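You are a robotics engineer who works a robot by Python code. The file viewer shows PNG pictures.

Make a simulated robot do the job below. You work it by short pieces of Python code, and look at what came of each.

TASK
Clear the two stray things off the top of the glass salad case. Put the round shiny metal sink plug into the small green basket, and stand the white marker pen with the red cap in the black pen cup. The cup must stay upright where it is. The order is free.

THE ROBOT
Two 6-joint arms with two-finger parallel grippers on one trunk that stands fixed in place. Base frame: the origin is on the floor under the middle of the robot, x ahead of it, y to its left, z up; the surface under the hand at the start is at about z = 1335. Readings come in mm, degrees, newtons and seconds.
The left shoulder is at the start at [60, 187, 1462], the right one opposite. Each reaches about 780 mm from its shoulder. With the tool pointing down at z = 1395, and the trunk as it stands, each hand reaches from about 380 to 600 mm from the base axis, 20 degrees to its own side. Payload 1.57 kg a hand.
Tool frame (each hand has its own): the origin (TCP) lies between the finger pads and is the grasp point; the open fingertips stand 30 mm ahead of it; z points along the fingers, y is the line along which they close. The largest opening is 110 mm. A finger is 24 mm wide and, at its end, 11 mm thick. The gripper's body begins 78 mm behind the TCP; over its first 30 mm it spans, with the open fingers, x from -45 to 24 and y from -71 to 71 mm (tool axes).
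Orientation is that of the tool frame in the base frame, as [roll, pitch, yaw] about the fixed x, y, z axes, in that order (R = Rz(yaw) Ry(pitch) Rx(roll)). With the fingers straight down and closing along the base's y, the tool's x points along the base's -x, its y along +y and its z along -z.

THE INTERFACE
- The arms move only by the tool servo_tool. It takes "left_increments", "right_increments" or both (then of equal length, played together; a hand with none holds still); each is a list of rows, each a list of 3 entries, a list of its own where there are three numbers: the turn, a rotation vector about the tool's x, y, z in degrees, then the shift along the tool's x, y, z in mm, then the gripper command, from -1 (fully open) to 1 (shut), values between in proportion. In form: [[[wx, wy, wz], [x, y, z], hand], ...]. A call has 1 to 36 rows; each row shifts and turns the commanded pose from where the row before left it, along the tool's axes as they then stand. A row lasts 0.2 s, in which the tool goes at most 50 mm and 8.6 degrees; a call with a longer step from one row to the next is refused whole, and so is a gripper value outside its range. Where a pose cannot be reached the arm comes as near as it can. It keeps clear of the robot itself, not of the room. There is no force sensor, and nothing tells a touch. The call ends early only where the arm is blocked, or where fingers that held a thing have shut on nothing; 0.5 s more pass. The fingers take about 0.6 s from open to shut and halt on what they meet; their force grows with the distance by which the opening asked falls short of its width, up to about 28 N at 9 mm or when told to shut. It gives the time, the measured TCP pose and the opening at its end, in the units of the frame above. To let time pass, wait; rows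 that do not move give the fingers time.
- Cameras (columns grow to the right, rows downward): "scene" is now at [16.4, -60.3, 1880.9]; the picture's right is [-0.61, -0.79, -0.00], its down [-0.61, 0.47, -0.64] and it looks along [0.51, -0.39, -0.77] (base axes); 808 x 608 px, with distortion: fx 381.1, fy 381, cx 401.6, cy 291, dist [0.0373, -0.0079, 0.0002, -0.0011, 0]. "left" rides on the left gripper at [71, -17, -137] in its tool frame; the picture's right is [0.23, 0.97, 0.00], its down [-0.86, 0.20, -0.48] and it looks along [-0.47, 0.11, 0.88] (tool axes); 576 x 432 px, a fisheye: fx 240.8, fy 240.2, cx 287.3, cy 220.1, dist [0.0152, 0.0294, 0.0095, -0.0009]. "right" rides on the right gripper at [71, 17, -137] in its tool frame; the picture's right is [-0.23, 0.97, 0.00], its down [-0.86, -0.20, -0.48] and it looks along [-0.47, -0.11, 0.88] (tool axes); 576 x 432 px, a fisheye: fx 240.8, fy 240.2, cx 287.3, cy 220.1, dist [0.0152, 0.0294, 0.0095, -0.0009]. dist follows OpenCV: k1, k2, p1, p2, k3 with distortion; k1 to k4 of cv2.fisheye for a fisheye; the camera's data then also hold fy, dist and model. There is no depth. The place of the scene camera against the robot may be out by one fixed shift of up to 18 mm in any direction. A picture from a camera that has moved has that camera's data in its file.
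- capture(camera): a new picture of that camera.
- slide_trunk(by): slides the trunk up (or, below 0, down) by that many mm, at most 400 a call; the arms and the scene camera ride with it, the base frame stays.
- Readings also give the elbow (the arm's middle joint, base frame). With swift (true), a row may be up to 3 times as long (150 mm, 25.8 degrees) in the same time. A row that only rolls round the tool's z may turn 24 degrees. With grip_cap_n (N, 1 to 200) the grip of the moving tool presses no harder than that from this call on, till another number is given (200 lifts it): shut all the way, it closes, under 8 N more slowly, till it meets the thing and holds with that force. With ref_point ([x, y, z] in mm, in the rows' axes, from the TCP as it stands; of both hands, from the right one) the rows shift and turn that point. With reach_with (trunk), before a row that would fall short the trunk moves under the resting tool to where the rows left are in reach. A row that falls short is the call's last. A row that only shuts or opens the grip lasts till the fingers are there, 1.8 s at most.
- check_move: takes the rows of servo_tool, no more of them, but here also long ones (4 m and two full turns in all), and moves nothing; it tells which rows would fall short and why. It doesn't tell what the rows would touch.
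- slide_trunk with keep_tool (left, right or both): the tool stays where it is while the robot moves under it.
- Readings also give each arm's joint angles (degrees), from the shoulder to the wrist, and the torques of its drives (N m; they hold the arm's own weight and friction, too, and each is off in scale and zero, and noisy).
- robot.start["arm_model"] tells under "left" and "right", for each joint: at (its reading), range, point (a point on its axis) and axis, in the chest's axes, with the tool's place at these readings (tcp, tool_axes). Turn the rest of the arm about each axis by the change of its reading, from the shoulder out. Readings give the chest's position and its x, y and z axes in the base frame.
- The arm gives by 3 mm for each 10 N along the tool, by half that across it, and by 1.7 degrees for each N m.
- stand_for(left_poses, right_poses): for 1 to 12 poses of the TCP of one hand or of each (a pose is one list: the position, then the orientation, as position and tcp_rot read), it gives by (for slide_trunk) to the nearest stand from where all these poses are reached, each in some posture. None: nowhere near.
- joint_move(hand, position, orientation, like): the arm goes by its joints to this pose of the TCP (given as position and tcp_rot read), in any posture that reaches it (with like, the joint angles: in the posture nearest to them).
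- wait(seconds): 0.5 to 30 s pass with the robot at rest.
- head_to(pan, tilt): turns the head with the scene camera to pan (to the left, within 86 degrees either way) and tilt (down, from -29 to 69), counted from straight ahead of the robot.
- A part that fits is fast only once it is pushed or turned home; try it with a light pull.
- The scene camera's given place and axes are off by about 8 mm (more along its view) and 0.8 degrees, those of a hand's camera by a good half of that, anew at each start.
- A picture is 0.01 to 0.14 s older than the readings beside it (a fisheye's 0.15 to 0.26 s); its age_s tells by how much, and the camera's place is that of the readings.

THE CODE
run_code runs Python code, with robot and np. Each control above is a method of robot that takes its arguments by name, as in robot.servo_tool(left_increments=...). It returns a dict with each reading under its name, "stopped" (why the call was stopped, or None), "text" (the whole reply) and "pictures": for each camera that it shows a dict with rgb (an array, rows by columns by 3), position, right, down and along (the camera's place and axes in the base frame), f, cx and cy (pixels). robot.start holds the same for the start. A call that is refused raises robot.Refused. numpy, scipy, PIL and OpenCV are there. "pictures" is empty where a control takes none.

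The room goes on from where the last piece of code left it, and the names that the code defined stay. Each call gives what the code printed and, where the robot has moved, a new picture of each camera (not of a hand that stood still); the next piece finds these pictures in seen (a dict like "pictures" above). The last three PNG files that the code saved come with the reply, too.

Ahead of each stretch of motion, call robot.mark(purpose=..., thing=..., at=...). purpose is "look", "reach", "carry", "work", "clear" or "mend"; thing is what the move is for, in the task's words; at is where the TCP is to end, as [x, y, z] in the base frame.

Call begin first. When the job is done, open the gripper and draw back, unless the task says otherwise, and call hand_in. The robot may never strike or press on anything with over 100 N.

Request:
begin()

```text
The code runs in /workdir/runs/start0.
time_s: 0.0
left_position: [343.3, -23.6, 1601.3]
left_tcp_rot: [180.0, 0.0, 180.0]
left_width: 109.8
left_joint angles: [-36.5, 20.9, 0.0, 46.4, 0.0, 112.7, 36.5]
left_joint torques: [0.6, -8.12, -0.34, -3.71, 0.28, -0.14, 0.09]
left_elbow: [167.1, 106.6, 1720.0]
right_position: [282.5, -374.8, 1600.5]
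right_tcp_rot: [179.9, 0.0, 179.9]
right_width: 110.2
right_joint angles: [40.0, 4.9, 0.0, 69.2, 0.0, 105.9, -40.0]
right_joint torques: [-0.1, -6.62, 0.15, -3.8, -0.02, 0.0, 0.01]
right_elbow: [103.9, -223.6, 1747.6]
trunk travel left (down, up): [-990.0, 0.0]
chest position: [1.3, -2.2, 1461.4]
chest axes: [[1.0, 0.0, -0.0005], [0.0, 1.0, 0.001], [0.0005, -0.001, 1.0]]
head pan, tilt: [-37.8, 50.0]
at 0 s; pictures: scene, right, left
```

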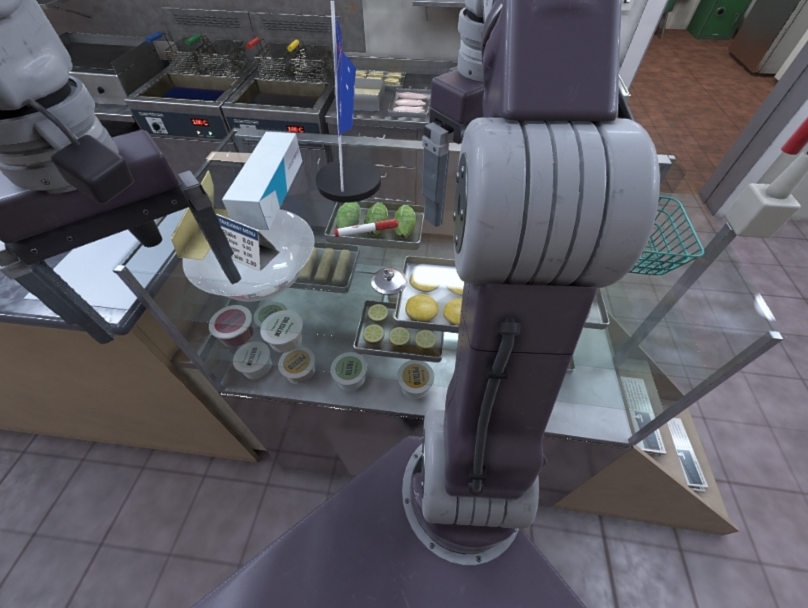

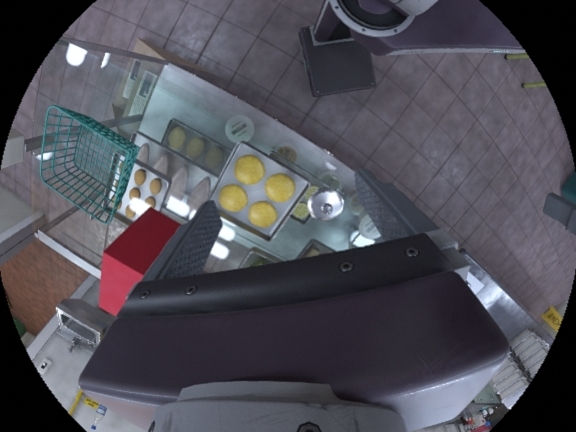

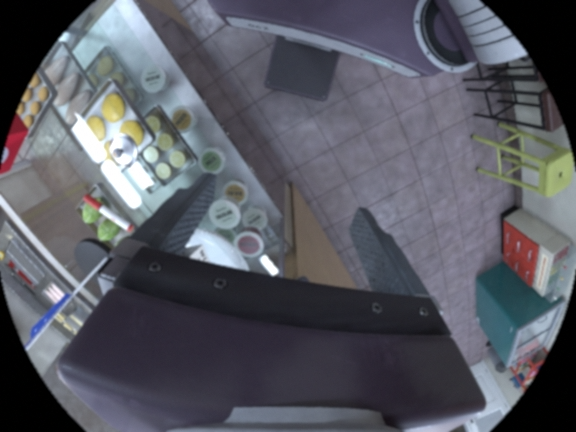

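```python
import cv2, json
from PIL import Image
s=robot.start
for k,v in s.items():
    if k not in('pictures','text'): print(k,v)
for k,p in s['pictures'].items():
    print(k,{a:(b if a!='rgb' else b.shape) for a,b in p.items()})
def save(p,name,box=None,sc=2):
    im=Image.fromarray(p['rgb'])
    if box: im=im.crop(box)
    im=im.resize((int(im.width*sc),int(im.height*sc)),Image.LANCZOS); im.save(name)
save(s['pictures']['scene'],'a.png',(150,0,808,450),2.2)
save(s['pictures']['right'],'b.png',None,2.4)
save(s['pictures']['left'],'c.png',None,2.4)
```

```text
stopped None
time_s 0.0
left_position [343.3, -23.6, 1601.3]
left_tcp_rot [180.0, 0.0, 180.0]
left_width 109.8
left_joint angles [-36.5, 20.9, 0.0, 46.4, 0.0, 112.7, 36.5]
left_joint torques [0.6, -8.12, -0.34, -3.71, 0.28, -0.14, 0.09]
left_elbow [167.1, 106.6, 1720.0]
right_position [282.5, -374.8, 1600.5]
right_tcp_rot [179.9, 0.0, 179.9]
right_width 110.2
right_joint angles [40.0, 4.9, 0.0, 69.2, 0.0, 105.9, -40.0]
right_joint torques [-0.1, -6.62, 0.15, -3.8, -0.02, 0.0, 0.01]
right_elbow [103.9, -223.6, 1747.6]
trunk travel left (down, up) [-990.0, 0.0]
chest position [1.3, -2.2, 1461.4]
chest axes [[1.0, 0.0, -0.0005], [0.0, 1.0, 0.001], [0.0005, -0.001, 1.0]]
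head pan, tilt [-37.8, 50.0]
arm_model {'left': {'at': [-36.52, 20.88, 0.0, 46.39, -0.01, 112.71, 36.48], 'range': [[-129.0, 129.0], [-18.0, 155.0], [0.0, 0.0], [2.0, 147.0], [-164.0, 164.0], [-55.0, 115.0], [-172.0, 172.0]], 'point': [[59.3, 188.8, -99.8], [59.2, 188.9, 0.2], [83.8, 170.8, 80.3], [166.0, 110.0, 255.3], [215.2, 73.6, 317.3], [341.8, -20.2, 383.5], [341.9, -20.2, 313.5]], 'axis': [[-0.0005, 0.001, 1.0], [0.5951, 0.8036, -0.0005], [0.0, 0.0, 0.0], [0.5951, 0.8036, -0.0005], [-0.741, 0.5485, -0.3874], [0.5951, 0.8037, -0.0004], [-0.001, 0.0012, 1.0]], 'slides': [False, False, False, False, False, False, False], 'tcp': [342.1, -20.5, 140.5], 'tool_axes': [[-1.0, 0.0006, -0.001], [0.0006, 1.0, -0.0012], [0.001, -0.0012, -1.0]]}, 'right': {'at': [40.03, 4.85, 0.0, 69.23, -0.01, 105.91, -40.03], 'range': [[-129.0, 129.0], [-18.0, 155.0], [0.0, 0.0], [2.0, 147.0], [-164.0, 164.0], [-55.0, 115.0], [-172.0, 172.0]], 'point': [[59.3, -186.0, -99.4], [59.2, -185.9, 0.6], [64.8, -190.4, 86.0], [103.1, -222.5, 282.5], [155.3, -266.3, 336.7], [281.1, -372.0, 383.7], [281.1, -372.1, 313.7]], 'axis': [[0.0005, -0.001, -1.0], [0.6432, 0.7657, -0.0005], [0.0, 0.0, 0.0], [0.6432, 0.7657, -0.0005], [0.7362, -0.6183, 0.2752], [0.6432, 0.7657, -0.0005], [0.0005, -0.0012, -1.0]], 'slides': [False, False, False, False, False, False, False], 'tcp': [281.2, -372.3, 140.7], 'tool_axes': [[-1.0, 0.0, -0.0005], [0.0, 1.0, -0.0012], [0.0005, -0.0012, -1.0]]}}
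scene {'position': array([  16.4,  -60.3, 1880.9]), 'right': array([-6.125e-01, -7.904e-01, -5.000e-04]), 'down': array([-0.6055,  0.4696, -0.6426]), 'along': array([ 0.5081, -0.3933, -0.7662]), 'f': 381.1, 'cx': 401.6, 'cy': 291.0, 'fy': 381.0, 'dist': array([ 0.0373, -0.0079,  0.0002, -0.0011,  0.    ]), 'model': 'radial', 'age_s': 0.038, 'rgb': (608, 808, 3)}
right {'position': array([ 211.6, -358.5, 1737.4]), 'right': array([0.227 , 0.9739, 0.0014]), 'down': array([ 0.8547, -0.1999,  0.4791]), 'along': array([ 0.4669, -0.1075, -0.8778]), 'f': 240.8, 'cx': 287.3, 'cy': 220.1, 'fy': 240.2, 'dist': array([ 0.0152,  0.0294,  0.0095, -0.0009]), 'model': 'fisheye', 'age_s': 0.22, 'rgb': (432, 576, 3)}
left {'position': array([ 272.7,  -41.3, 1737.7]), 'right': array([-0.2269,  0.9739,  0.0016]), 'down': array([0.8556, 0.1985, 0.4781]), 'along': array([ 0.4654,  0.1098, -0.8783]), 'f': 240.8, 'cx': 287.3, 'cy': 220.1, 'fy': 240.2, 'dist': array([ 0.0152,  0.0294,  0.0095, -0.0009]), 'model': 'fisheye', 'age_s': 0.207, 'rgb': (432, 576, 3)}
at 0 s; pictures: a.png, b.png, c.png
```

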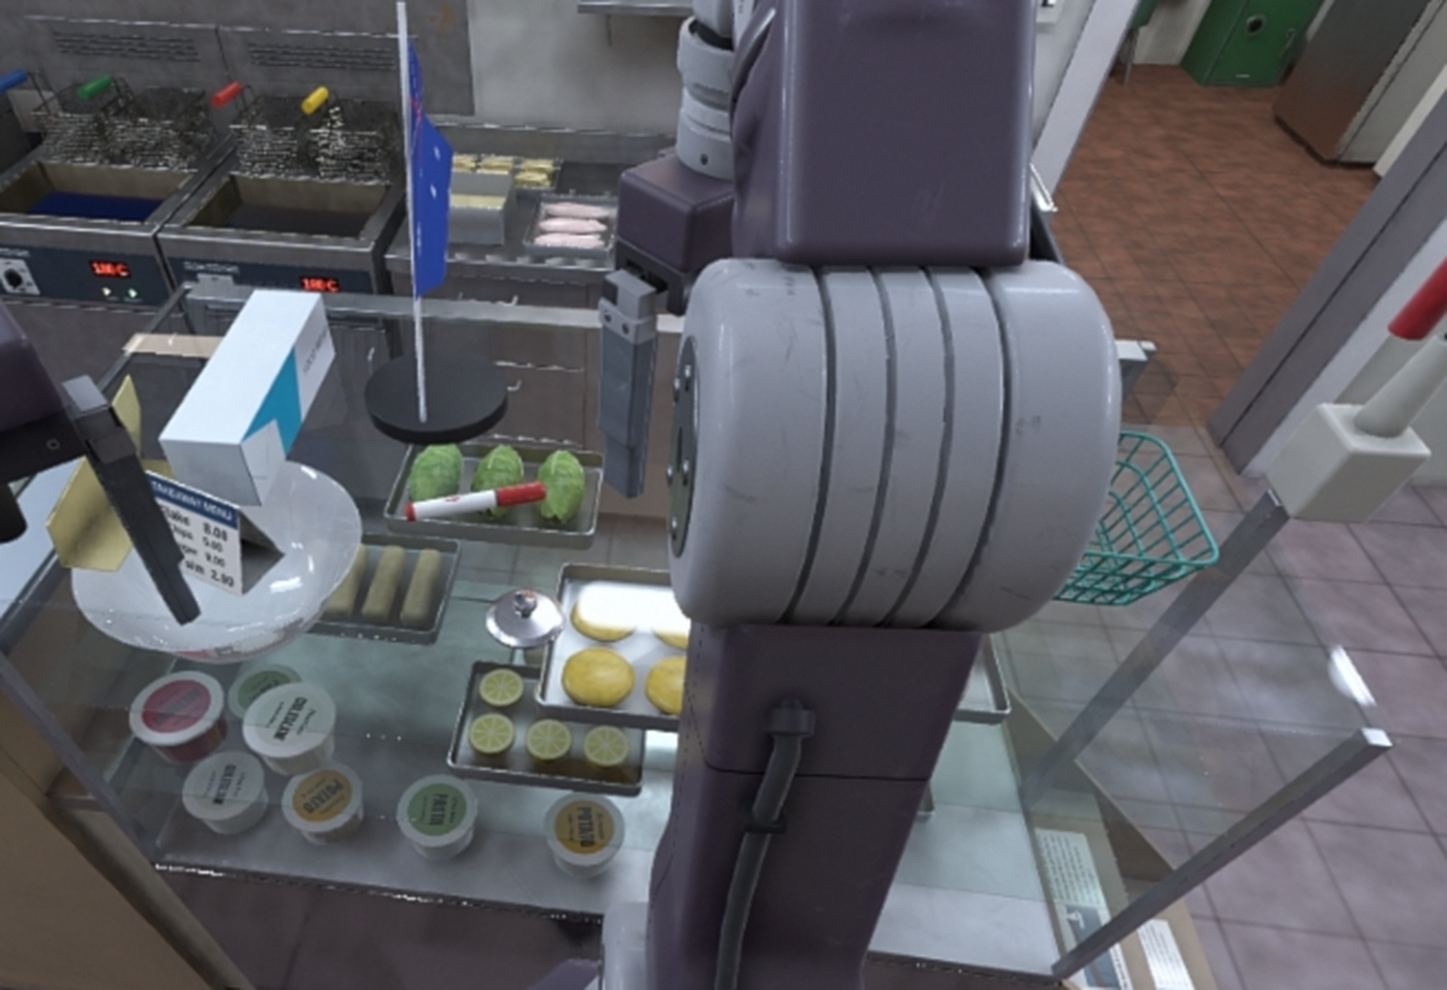

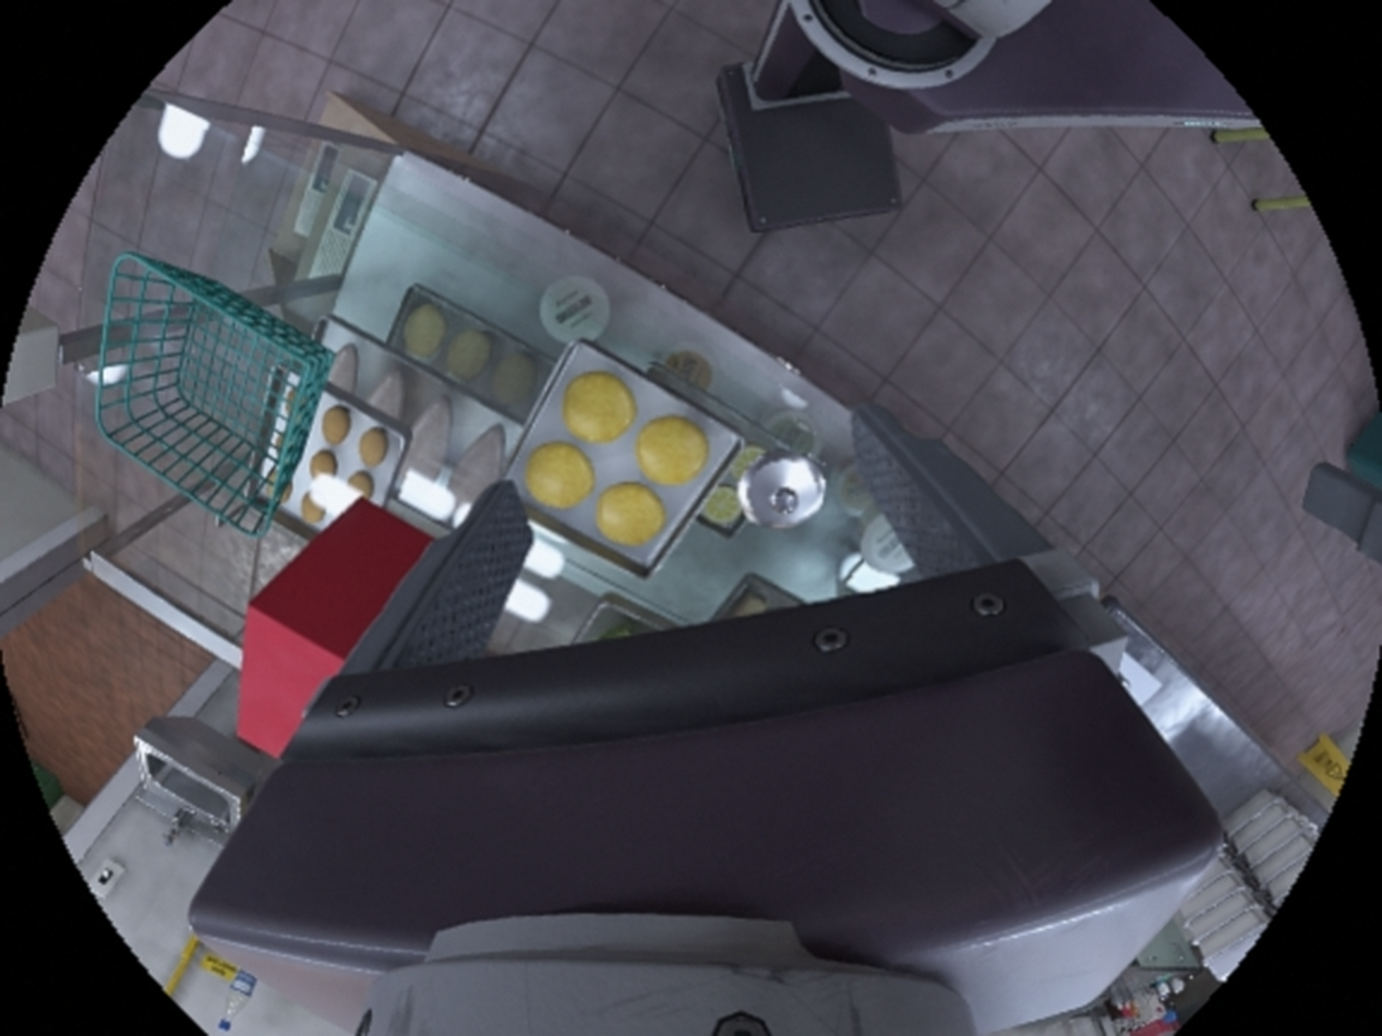

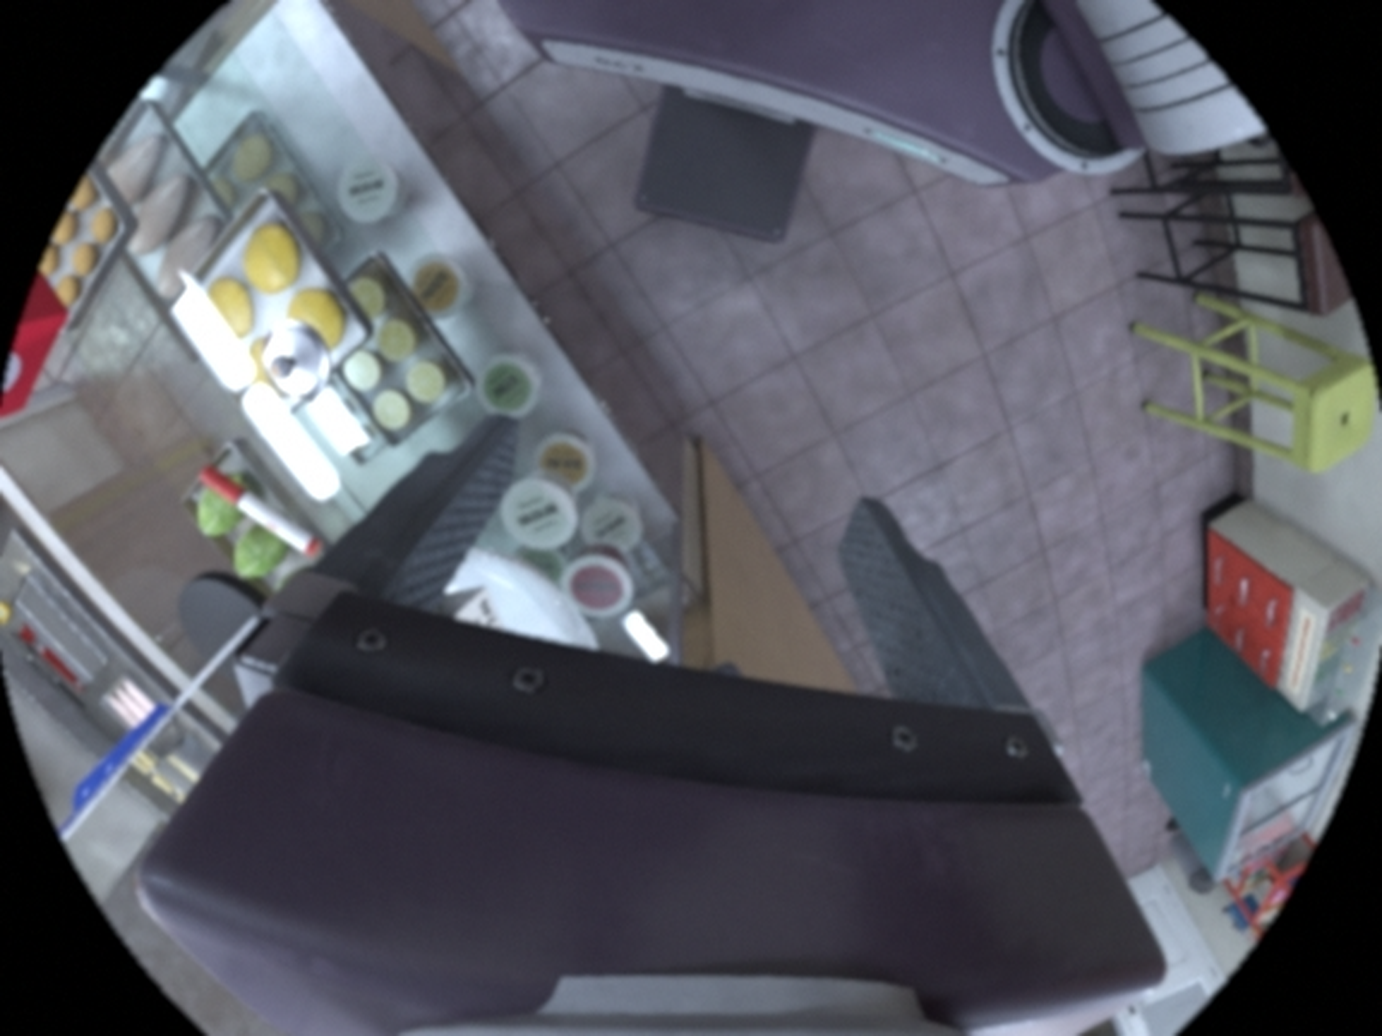

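```python
from scipy.spatial.transform import Rotation as Rot
np.set_printoptions(precision=1,suppress=True,linewidth=160)
def K(p): return np.array([[p['f'],0,p['cx']],[0,p.get('fy',p['f']),p['cy']],[0,0,1.]])
def Rc(p): return np.stack([p['right'],p['down'],p['along']],1)
def ray(p,uv):
    a=np.array(uv,float).reshape(-1,1,2)
    if p['model']=='fisheye': n=cv2.fisheye.undistortPoints(a,K(p),np.array(p['dist'],float))
    else: n=cv2.undistortPoints(a,K(p),np.array(p['dist'],float))
    d=Rc(p)@np.append(n.ravel(),1); return np.array(p['position'],float),d/np.linalg.norm(d)
def proj(p,X):
    X=np.array(X,float).reshape(-1,3); c=(X-p['position'])@Rc(p)
    if p['model']=='fisheye':
        r=np.hypot(c[:,0],c[:,1]); th=np.arctan2(r,c[:,2]); k=p['dist']
        td=th*(1+k[0]*th**2+k[1]*th**4+k[2]*th**6+k[3]*th**8)
        return np.stack([p['f']*td*c[:,0]/r+p['cx'],p['fy']*td*c[:,1]/r+p['cy']],1)
    return cv2.projectPoints(c,np.zeros(3),np.zeros(3),K(p),np.array(p['dist'],float))[0].reshape(-1,2)
def onz(p,uv,z):
    o,d=ray(p,uv); return o+d*(z-o[2])/d[2]
def tri(*obs):
    A=np.zeros((3,3));b=np.zeros(3);rs=[ray(p,uv) for p,uv in obs]
    for o,d in rs:
        M=np.eye(3)-np.outer(d,d);A+=M;b+=M@o
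    X=np.linalg.solve(A,b)
    return X,np.array([np.linalg.norm(np.cross(X-o,d)) for o,d in rs])
S0,R0,L0=[s['pictures'][k] for k in('scene','right','left')]
sa=lambda x,y:(150+x/2.2-.27,y/2.2-.27)
hb=lambda x,y:(x/2.4-.3,y/2.4-.3)
print('plug',tri((S0,sa(524,618)),(R0,hb(781,487)),(L0,hb(296,361))))
print('plug knob',tri((S0,sa(524,602)),(R0,hb(785,500)),(L0,hb(282,366))))
print('cap end',tri((S0,sa(545,490)),(L0,hb(204,474))))
print('tail end',tri((S0,sa(406,513)),(L0,hb(319,550))))
print('flag base',tri((S0,sa(436,393)),(L0,hb(220,620))))
print('flag attach low',tri((S0,sa(417,297)),(L0,hb(168,708))))
for uv in [(128,255),(330,352),(262,533),(98,425)]: print('basket rim',[onz(R0,hb(*uv),z) for z in(1400,1430)])
for uv in [(197,305),(280,350),(245,450),(178,390)]: print('basket bot',onz(R0,hb(*uv),1335))
for uv in [(1160,440),(1217,558)]: print('basket rim S',[onz(S0,sa(*uv),z) for z in(1400,1430)])
print('basket',tri((S0,sa(1217,558)),(R0,hb(124,257))),tri((S0,sa(1160,440)),(R0,hb(100,425))))
print('red',onz(R0,hb(364,497),1335),onz(R0,hb(434,538),1335))
print('corners',onz(S0,(120,268),1335),onz(S0,(775,336),1335),onz(S0,(232,132),1335),onz(S0,(668,158),1335))
save(S0,'a.png',(320,200,440,310),9)
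save(R0,'b.png',(290,170,360,240),12)
save(L0,'c.png',(60,110,180,250),8)
```

```text
plug (array([ 406.2, -331. , 1340.9]), array([3.6, 3.2, 1.6]))
plug knob (array([ 406.3, -331.2, 1360.7]), array([3.6, 2. , 2.4]))
cap end (array([ 526.2, -443.7, 1346.9]), array([1.6, 1.6]))
tail end (array([ 581.6, -319. , 1344.2]), array([2.9, 2.9]))
flag base (array([ 638.1, -398.9, 1412.3]), array([3.5, 3.5]))
flag attach low (array([ 685.1, -417.6, 1486.4]), array([0.3, 0.3]))
basket rim [array([  78.5, -743.9, 1400. ]), array([  90.3, -709.6, 1430. ])]
basket rim [array([ 209.1, -598.8, 1400. ]), array([ 209.3, -577.4, 1430. ])]
basket rim [array([ 316.4, -735.4, 1400. ]), array([ 307.1, -701.9, 1430. ])]
basket rim [array([ 178.3, -866.6, 1400. ]), array([ 181.3, -821.5, 1430. ])]
basket bot [ 124.1 -760.  1335. ]
basket bot [ 190.5 -691.6 1335. ]
basket bot [ 256.7 -776.5 1335. ]
basket bot [ 181.2 -824.8 1335. ]
basket rim S [array([ 184.6, -893.9, 1400. ]), array([ 174.1, -841.9, 1430. ])]
basket rim S [array([  78.5, -779.6, 1400. ]), array([  74.6, -734.7, 1430. ])]
basket (array([  78.6, -743. , 1415.2]), array([8.2, 8.2])) (array([ 178.4, -849.8, 1417.6]), array([7.1, 7.1]))
red [ 332.  -671.5 1335. ] [ 384.4 -622.6 1335. ]
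corners [ 757.4   53.3 1335. ] [ -79.2 -771.5 1335. ] [1134.  -321.6 1335. ] [  311.1 -1157.9  1335. ]
at 0 s; pictures: a.png, b.png, c.png
```

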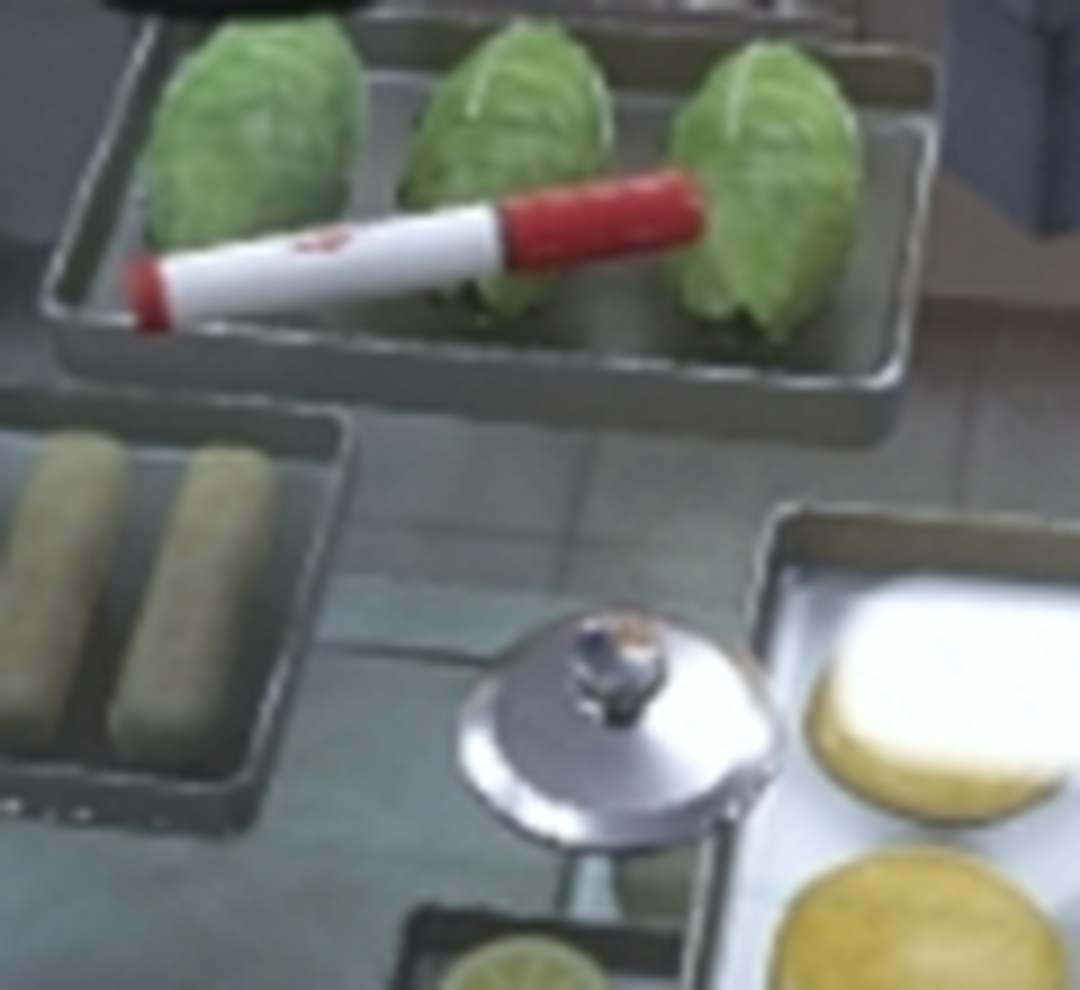

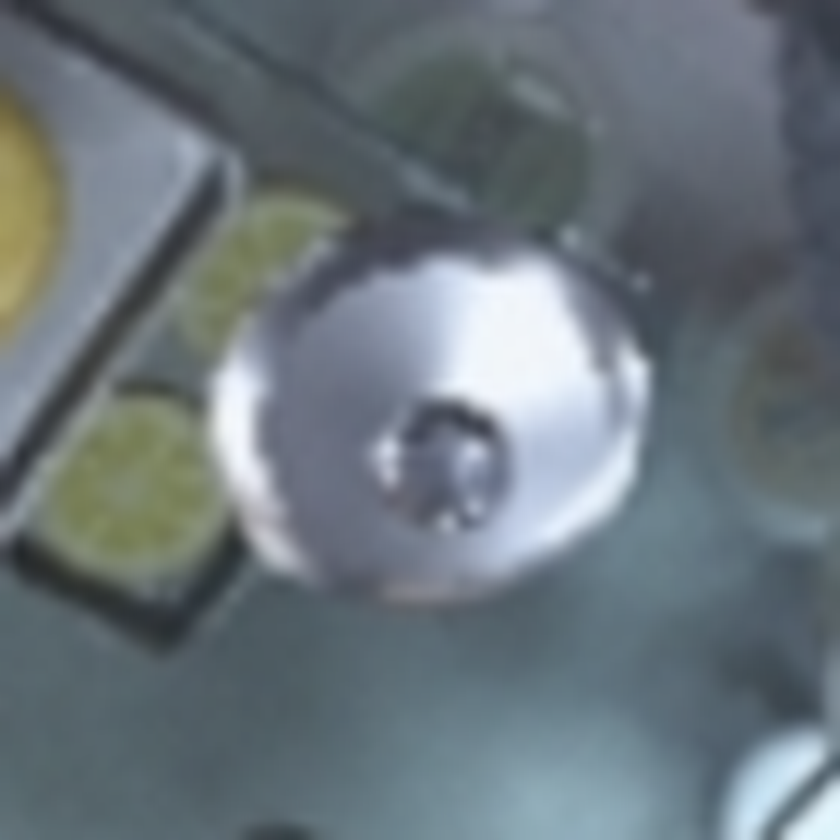

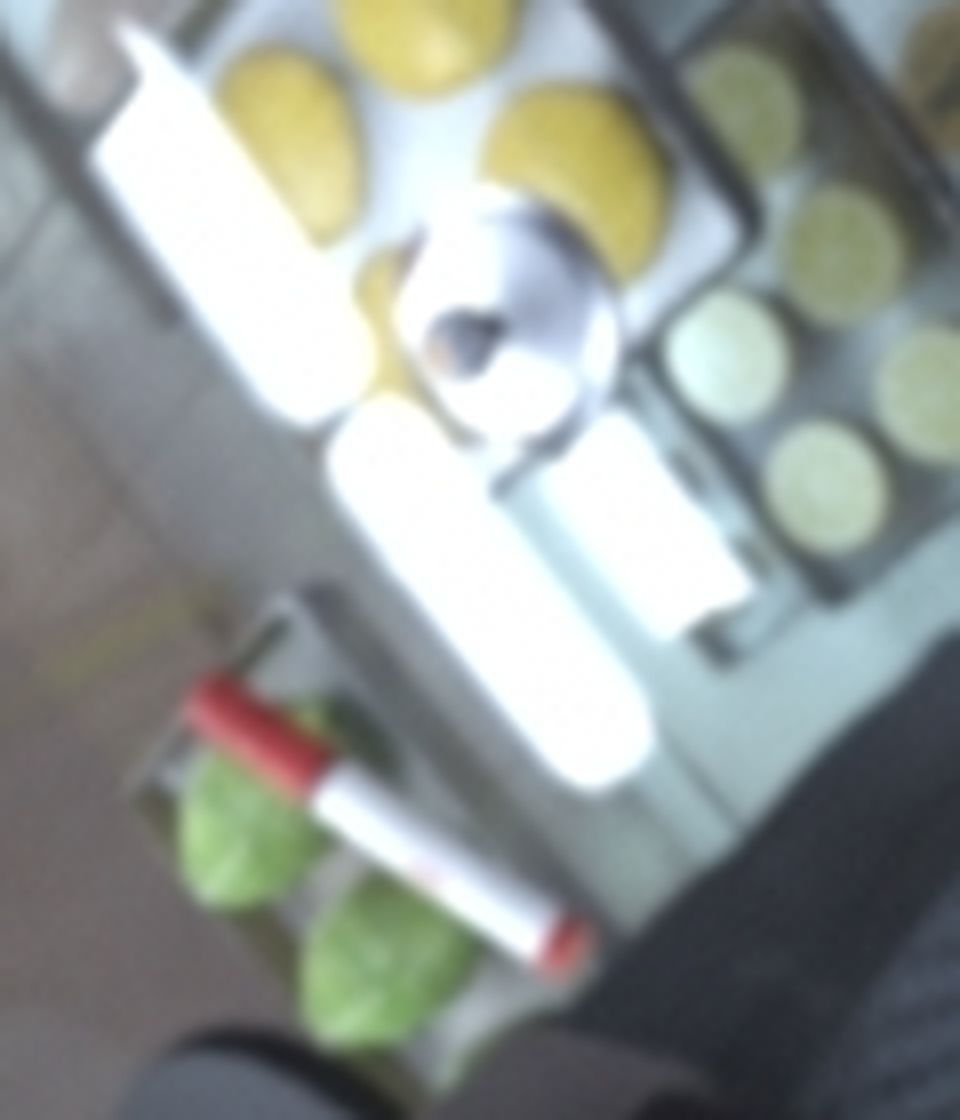

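```python
save(S0,'a.png',(60,110,330,340),4.5)
save(L0,'b.png',(160,200,380,320),6)
print(onz(S0,(151,243),1335), onz(S0,(348,183),1340), onz(S0,(255,260),1335), onz(S0,(268,228),1335))
```

```text
[ 795.6  -12.9 1335. ] [ 724.  -444.5 1340. ] [ 621.2 -159.1 1335. ] [ 695.  -221.7 1335. ]
at 0 s; pictures: a.png, b.png
```

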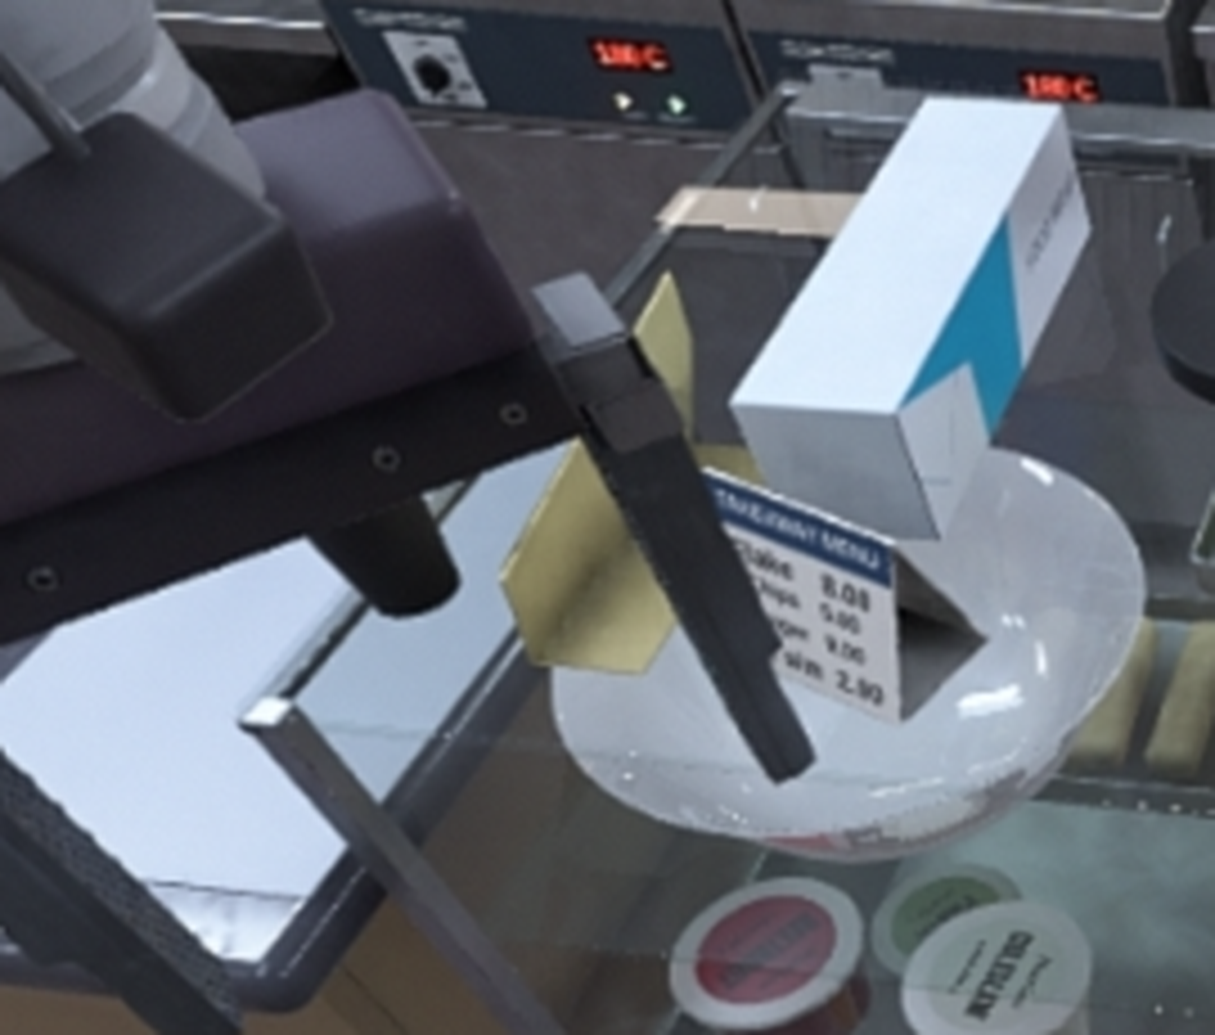

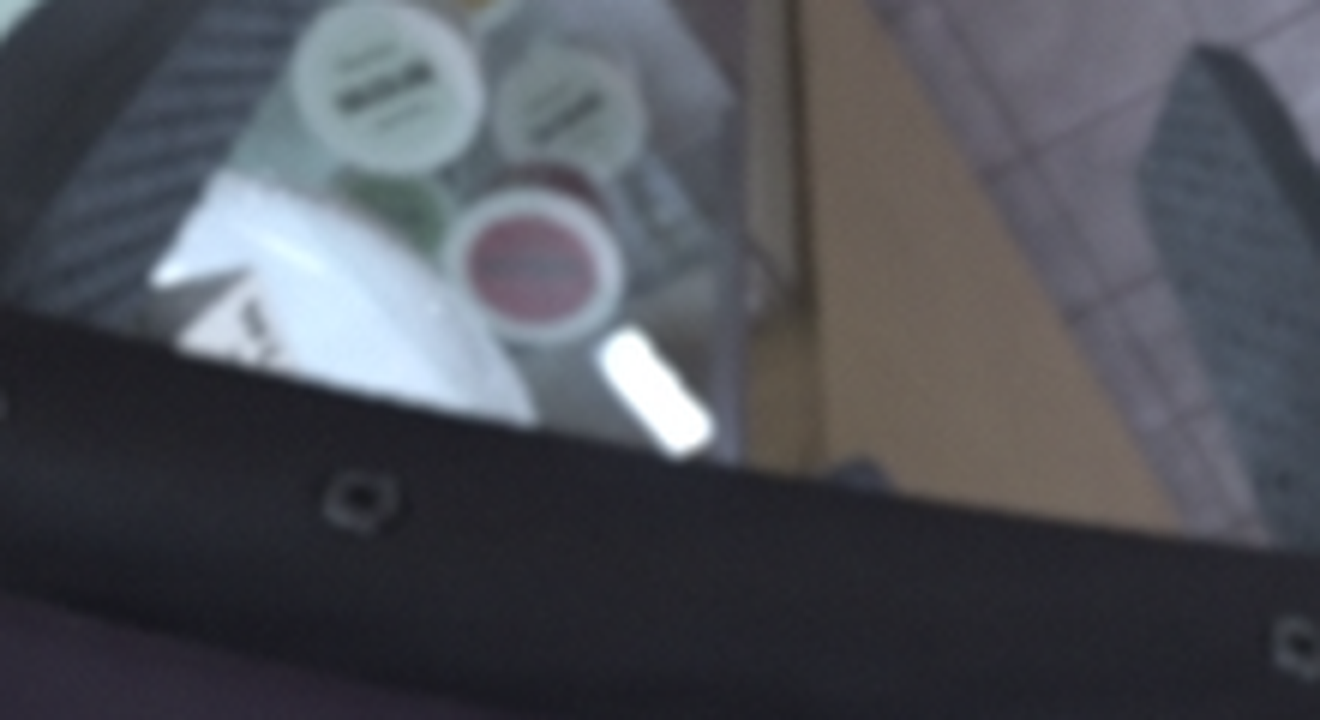

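```python
from scipy.spatial.transform import Slerp
from scipy.optimize import least_squares
from scipy.interpolate import PchipInterpolator, CubicSpline
st=dict(s)
def upd(r):
    for k,v in r.items():
        if k not in('pictures',): st[k]=v
    return r
def pose(h): return np.array(st[h+'_position'],float),Rot.from_euler('xyz',st[h+'_tcp_rot'],degrees=True)
def ori(az,lean,roll=0):
    a,l=np.radians([az,lean]); z=np.array([np.sin(l)*np.cos(a),np.sin(l)*np.sin(a),-np.cos(l)]); y=np.array([-np.sin(a),np.cos(a),0])
    return Rot.from_matrix(np.stack([np.cross(y,z),y,z],1))*Rot.from_euler('z',roll,degrees=True)
def g(w): return float(np.clip(1-2*w/110,-1,1))
AM=s['arm_model']
def fk(h,q,full=False):
    m=AM[h]; R=np.eye(3); t=np.zeros(3); pts=[]
    for i in range(7):
        p=np.array(m['point'][i]); pts.append(R@p+t)
        if i==2: continue
        a=np.array(m['axis'][i]); a/=np.linalg.norm(a)
        Ri=Rot.from_rotvec(a*np.radians(q[i]-m['at'][i])).as_matrix()
        t=t+R@(p-Ri@p); R=R@Ri
    C=np.array(st['chest axes']).T; c=np.array(st['chest position'])
    P=C@(R@np.array(m['tcp'])+t)+c; Rt=Rot.from_matrix(C@R@np.array(m['tool_axes']).T)
    if full: return P,Rt,np.array(pts)@C.T+c
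    return P,Rt
def ik(h,P,R,q0=None):
    q0=np.array(st[h+'_joint angles'] if q0 is None else q0,float); idx=[0,1,3,4,5,6]; rg=np.array(AM[h]['range'])[idx]
    def f(x):
        q=np.zeros(7);q[idx]=x;p,r=fk(h,q); return np.r_[p-P,(r*R.inv()).as_rotvec()*300]
    o=least_squares(f,np.clip(q0[idx],rg[:,0]+.01,rg[:,1]-.01),bounds=(rg[:,0],rg[:,1]))
    q=np.zeros(7);q[idx]=o.x; return q,np.linalg.norm(o.fun)
def plan(h,wps,g0,v=35,w=6.5,start=None,ease=True):
    """wps: list of (P,R,grip); smooth path through them"""
    P0,R0_=pose(h) if start is None else start
    Ps=np.array([P0]+[np.array(a[0],float) for a in wps]); Rs=Rot.concatenate([R0_]+[a[1] for a in wps]); gs=[g0]+[a[2] for a in wps]
    d=[max(np.linalg.norm(Ps[i+1]-Ps[i])/v,np.degrees((Rs[i].inv()*Rs[i+1]).magnitude())/w,.3) for i in range(len(wps))]
    T=np.r_[0,np.cumsum(d)]; n=int(np.ceil(T[-1]))+(2 if ease else 0)
    sp=np.ones(n)
    if ease and n>=4: sp[[0,-1]]=.35; sp[[1,-2]]=.7
    ts=np.clip(np.cumsum(sp)/sp.sum()*T[-1],0,T[-1])
    pp=PchipInterpolator(T,Ps)(ts); rr=Slerp(T,Rs)(ts); gg=np.interp(ts,T,gs)
    rows=[];p,r=P0,R0_
    for i in range(n):
        rows.append([np.degrees((r.inv()*rr[i]).as_rotvec()).tolist(),r.inv().apply(pp[i]-p).tolist(),float(gg[i])]); p,r=pp[i],rr[i]
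    return rows,pp,rr
def show(h): print(st['stopped'],st['time_s'],st[h+'_position'],st[h+'_tcp_rot'],st[h+'_width'],st[h+'_joint angles'],st[h+'_joint torques'],st['chest position'])
def run(h,rows,**kw):
    r=upd(robot.servo_tool(**{h+'_increments':rows},**kw)); show(h); return r
for P,R in [((402,-329,1380),ori(-23,12)),((195,-715,1385),ori(-76,12)),((195,-715,1385),ori(-76,15)),((190,-700,1480),ori(-76,20)),((190,-700,1480),ori(-76,15))]:
    print(ik('right',np.array(P),R))
save(R0,'b.png',(25,90,165,235),7)
save(S0,'a.png',(620,180,720,290),8)
```

```text
(array([ 22.3,  12.3,   0. , 112.5,  -0.2,  43.2,   0.8]), np.float64(2.0666850539501873e-13))
(array([75.7, 49.8,  0. , 47.3, -0.1, 70.9,  0.4]), np.float64(3.855968174121474e-13))
(array([75.6, 45.8,  0. , 55.7, -0.1, 63.5,  0.4]), np.float64(2.4677320767225734e-13))
(array([75.8, 35.7,  0. , 54.2, -0.1, 70.1,  0.2]), np.float64(2.6230118326205644e-13))
(array([75.8, 43.6,  0. , 38.1, -0.1, 83.3,  0.2]), np.float64(4.203888042704636e-13))
at 0 s; pictures: b.png, a.png
```

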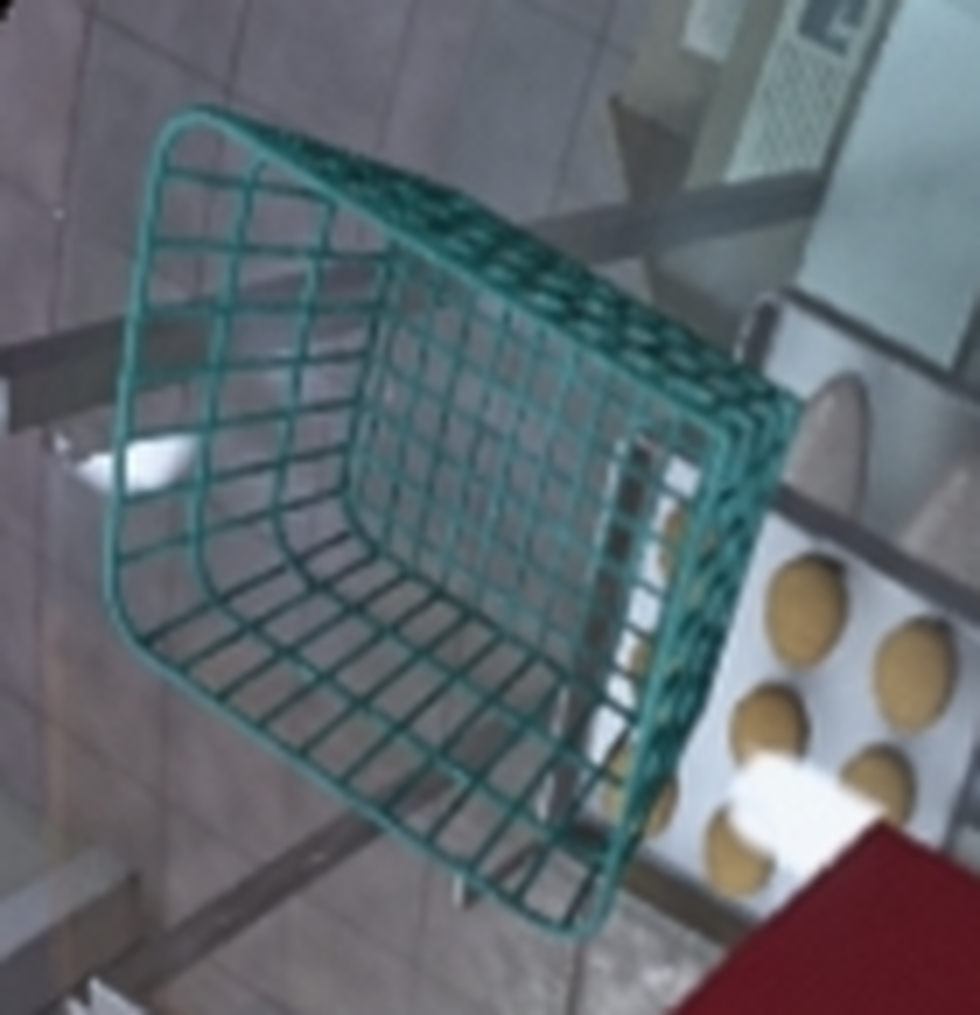

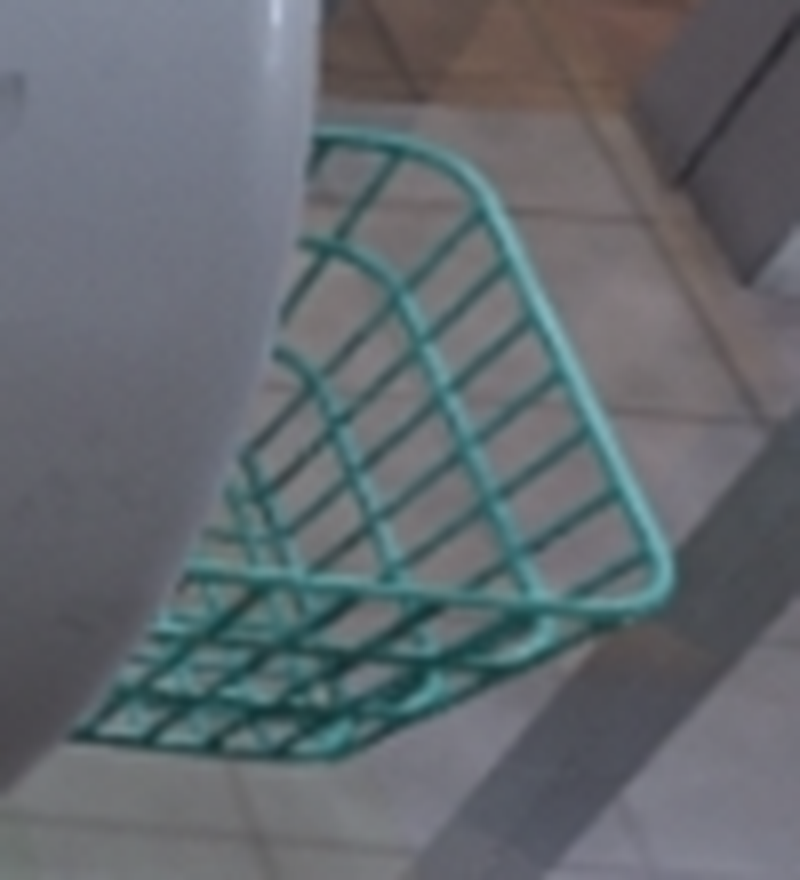

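```python
cb=lambda x,y:(25+x/7-.43,90+y/7-.43)
for uv in [(400,215),(795,400),(690,740),(345,520)]: print('bot',onz(R0,cb(*uv),1337))
for uv in [(180,122),(722,430),(585,928),(120,620)]: print('rim',onz(R0,cb(*uv),1410))
Rp=ori(-23,12); knob=np.array([406,-331,1360.]); zt=Rp.apply([0,0,1])
Ph=knob-zt*85
robot.mark(purpose='reach',thing='sink plug',at=(knob-zt*21).tolist())
rows,pp,rr=plan('right',[(Ph,Rp,g(56))],-1)
r=run('right',rows)
print(r.keys())
```

```text
bot [ 113.  -751.6 1337. ]
bot [ 209.9 -641.9 1337. ]
bot [ 289.3 -726.7 1337. ]
bot [ 184.5 -824.8 1337. ]
rim [  81.  -740.1 1410. ]
rim [ 209.9 -612.1 1410. ]
rim [ 313.5 -726.6 1410. ]
rim [ 182.8 -850.  1410. ]
None 2.2 [392.2, -324.5, 1443.2] [-180.0, 11.9, 157.1] 56.1 [22.4, 5.6, 0.0, 105.9, -0.1, 56.6, 0.6] [-0.43, -7.76, 0.16, -4.09, 0.05, -0.33, 0.05] [1.3, -2.1, 1461.4]
dict_keys(['stopped', 'text', 'time_s', 'left_position', 'left_tcp_rot', 'left_width', 'left_joint angles', 'left_joint torques', 'left_elbow', 'right_position', 'right_tcp_rot', 'right_width', 'right_joint angles', 'right_joint torques', 'right_elbow', "right joints allow a turn about the tool's z of", 'trunk travel left (down, up)', 'chest position', 'chest axes', 'head pan, tilt', 'pictures'])
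at 2 s; pictures: scene, right
```

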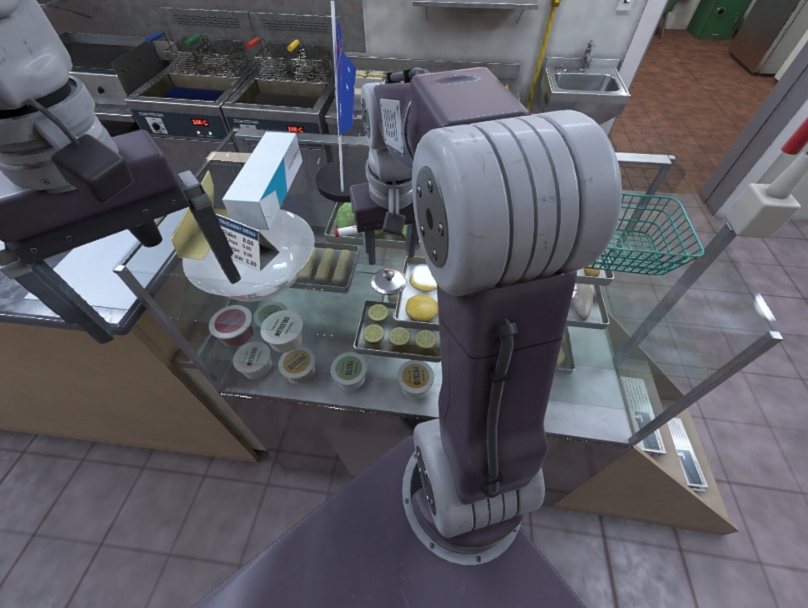

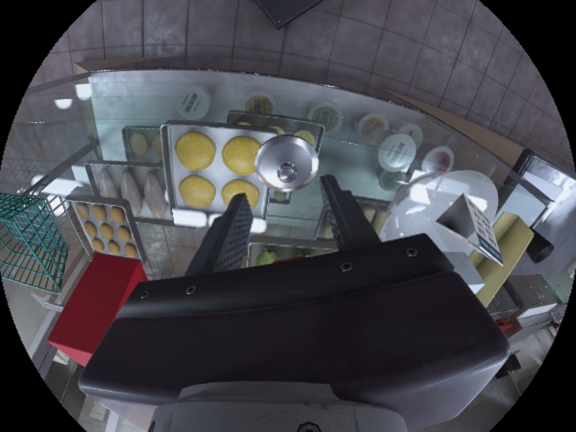

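```python
R1=seen['right'];S1=seen['scene'];P1=pose('right')
def view(p,name,box,sc,pts=None,gam=1):
    a=p['rgb']
    if gam!=1: a=(255*(a/255.)**gam).astype(np.uint8)
    im=np.array(Image.fromarray(a).crop(box).resize((int((box[2]-box[0])*sc),int((box[3]-box[1])*sc)),Image.BICUBIC))
    if pts is not None:
        for u,v in proj(p,pts):
            cv2.circle(im,(int((u+.5-box[0])*sc),int((v+.5-box[1])*sc)),2,(255,0,255),-1)
    Image.fromarray(im).save(name)
    return lambda x,y:(box[0]+x/sc-.5,box[1]+y/sc-.5)
tips=[P1[0]+P1[1].apply([x,y,30]) for x in(-6,0,6) for y in(-28,28)]
ca=view(R1,'a.png',(215,115,365,235),8,tips+[knob])
cb=view(R1,'b.png',(476,190,576,290),9,None,.6)
```

```text
at 2 s; pictures: a.png, b.png
```

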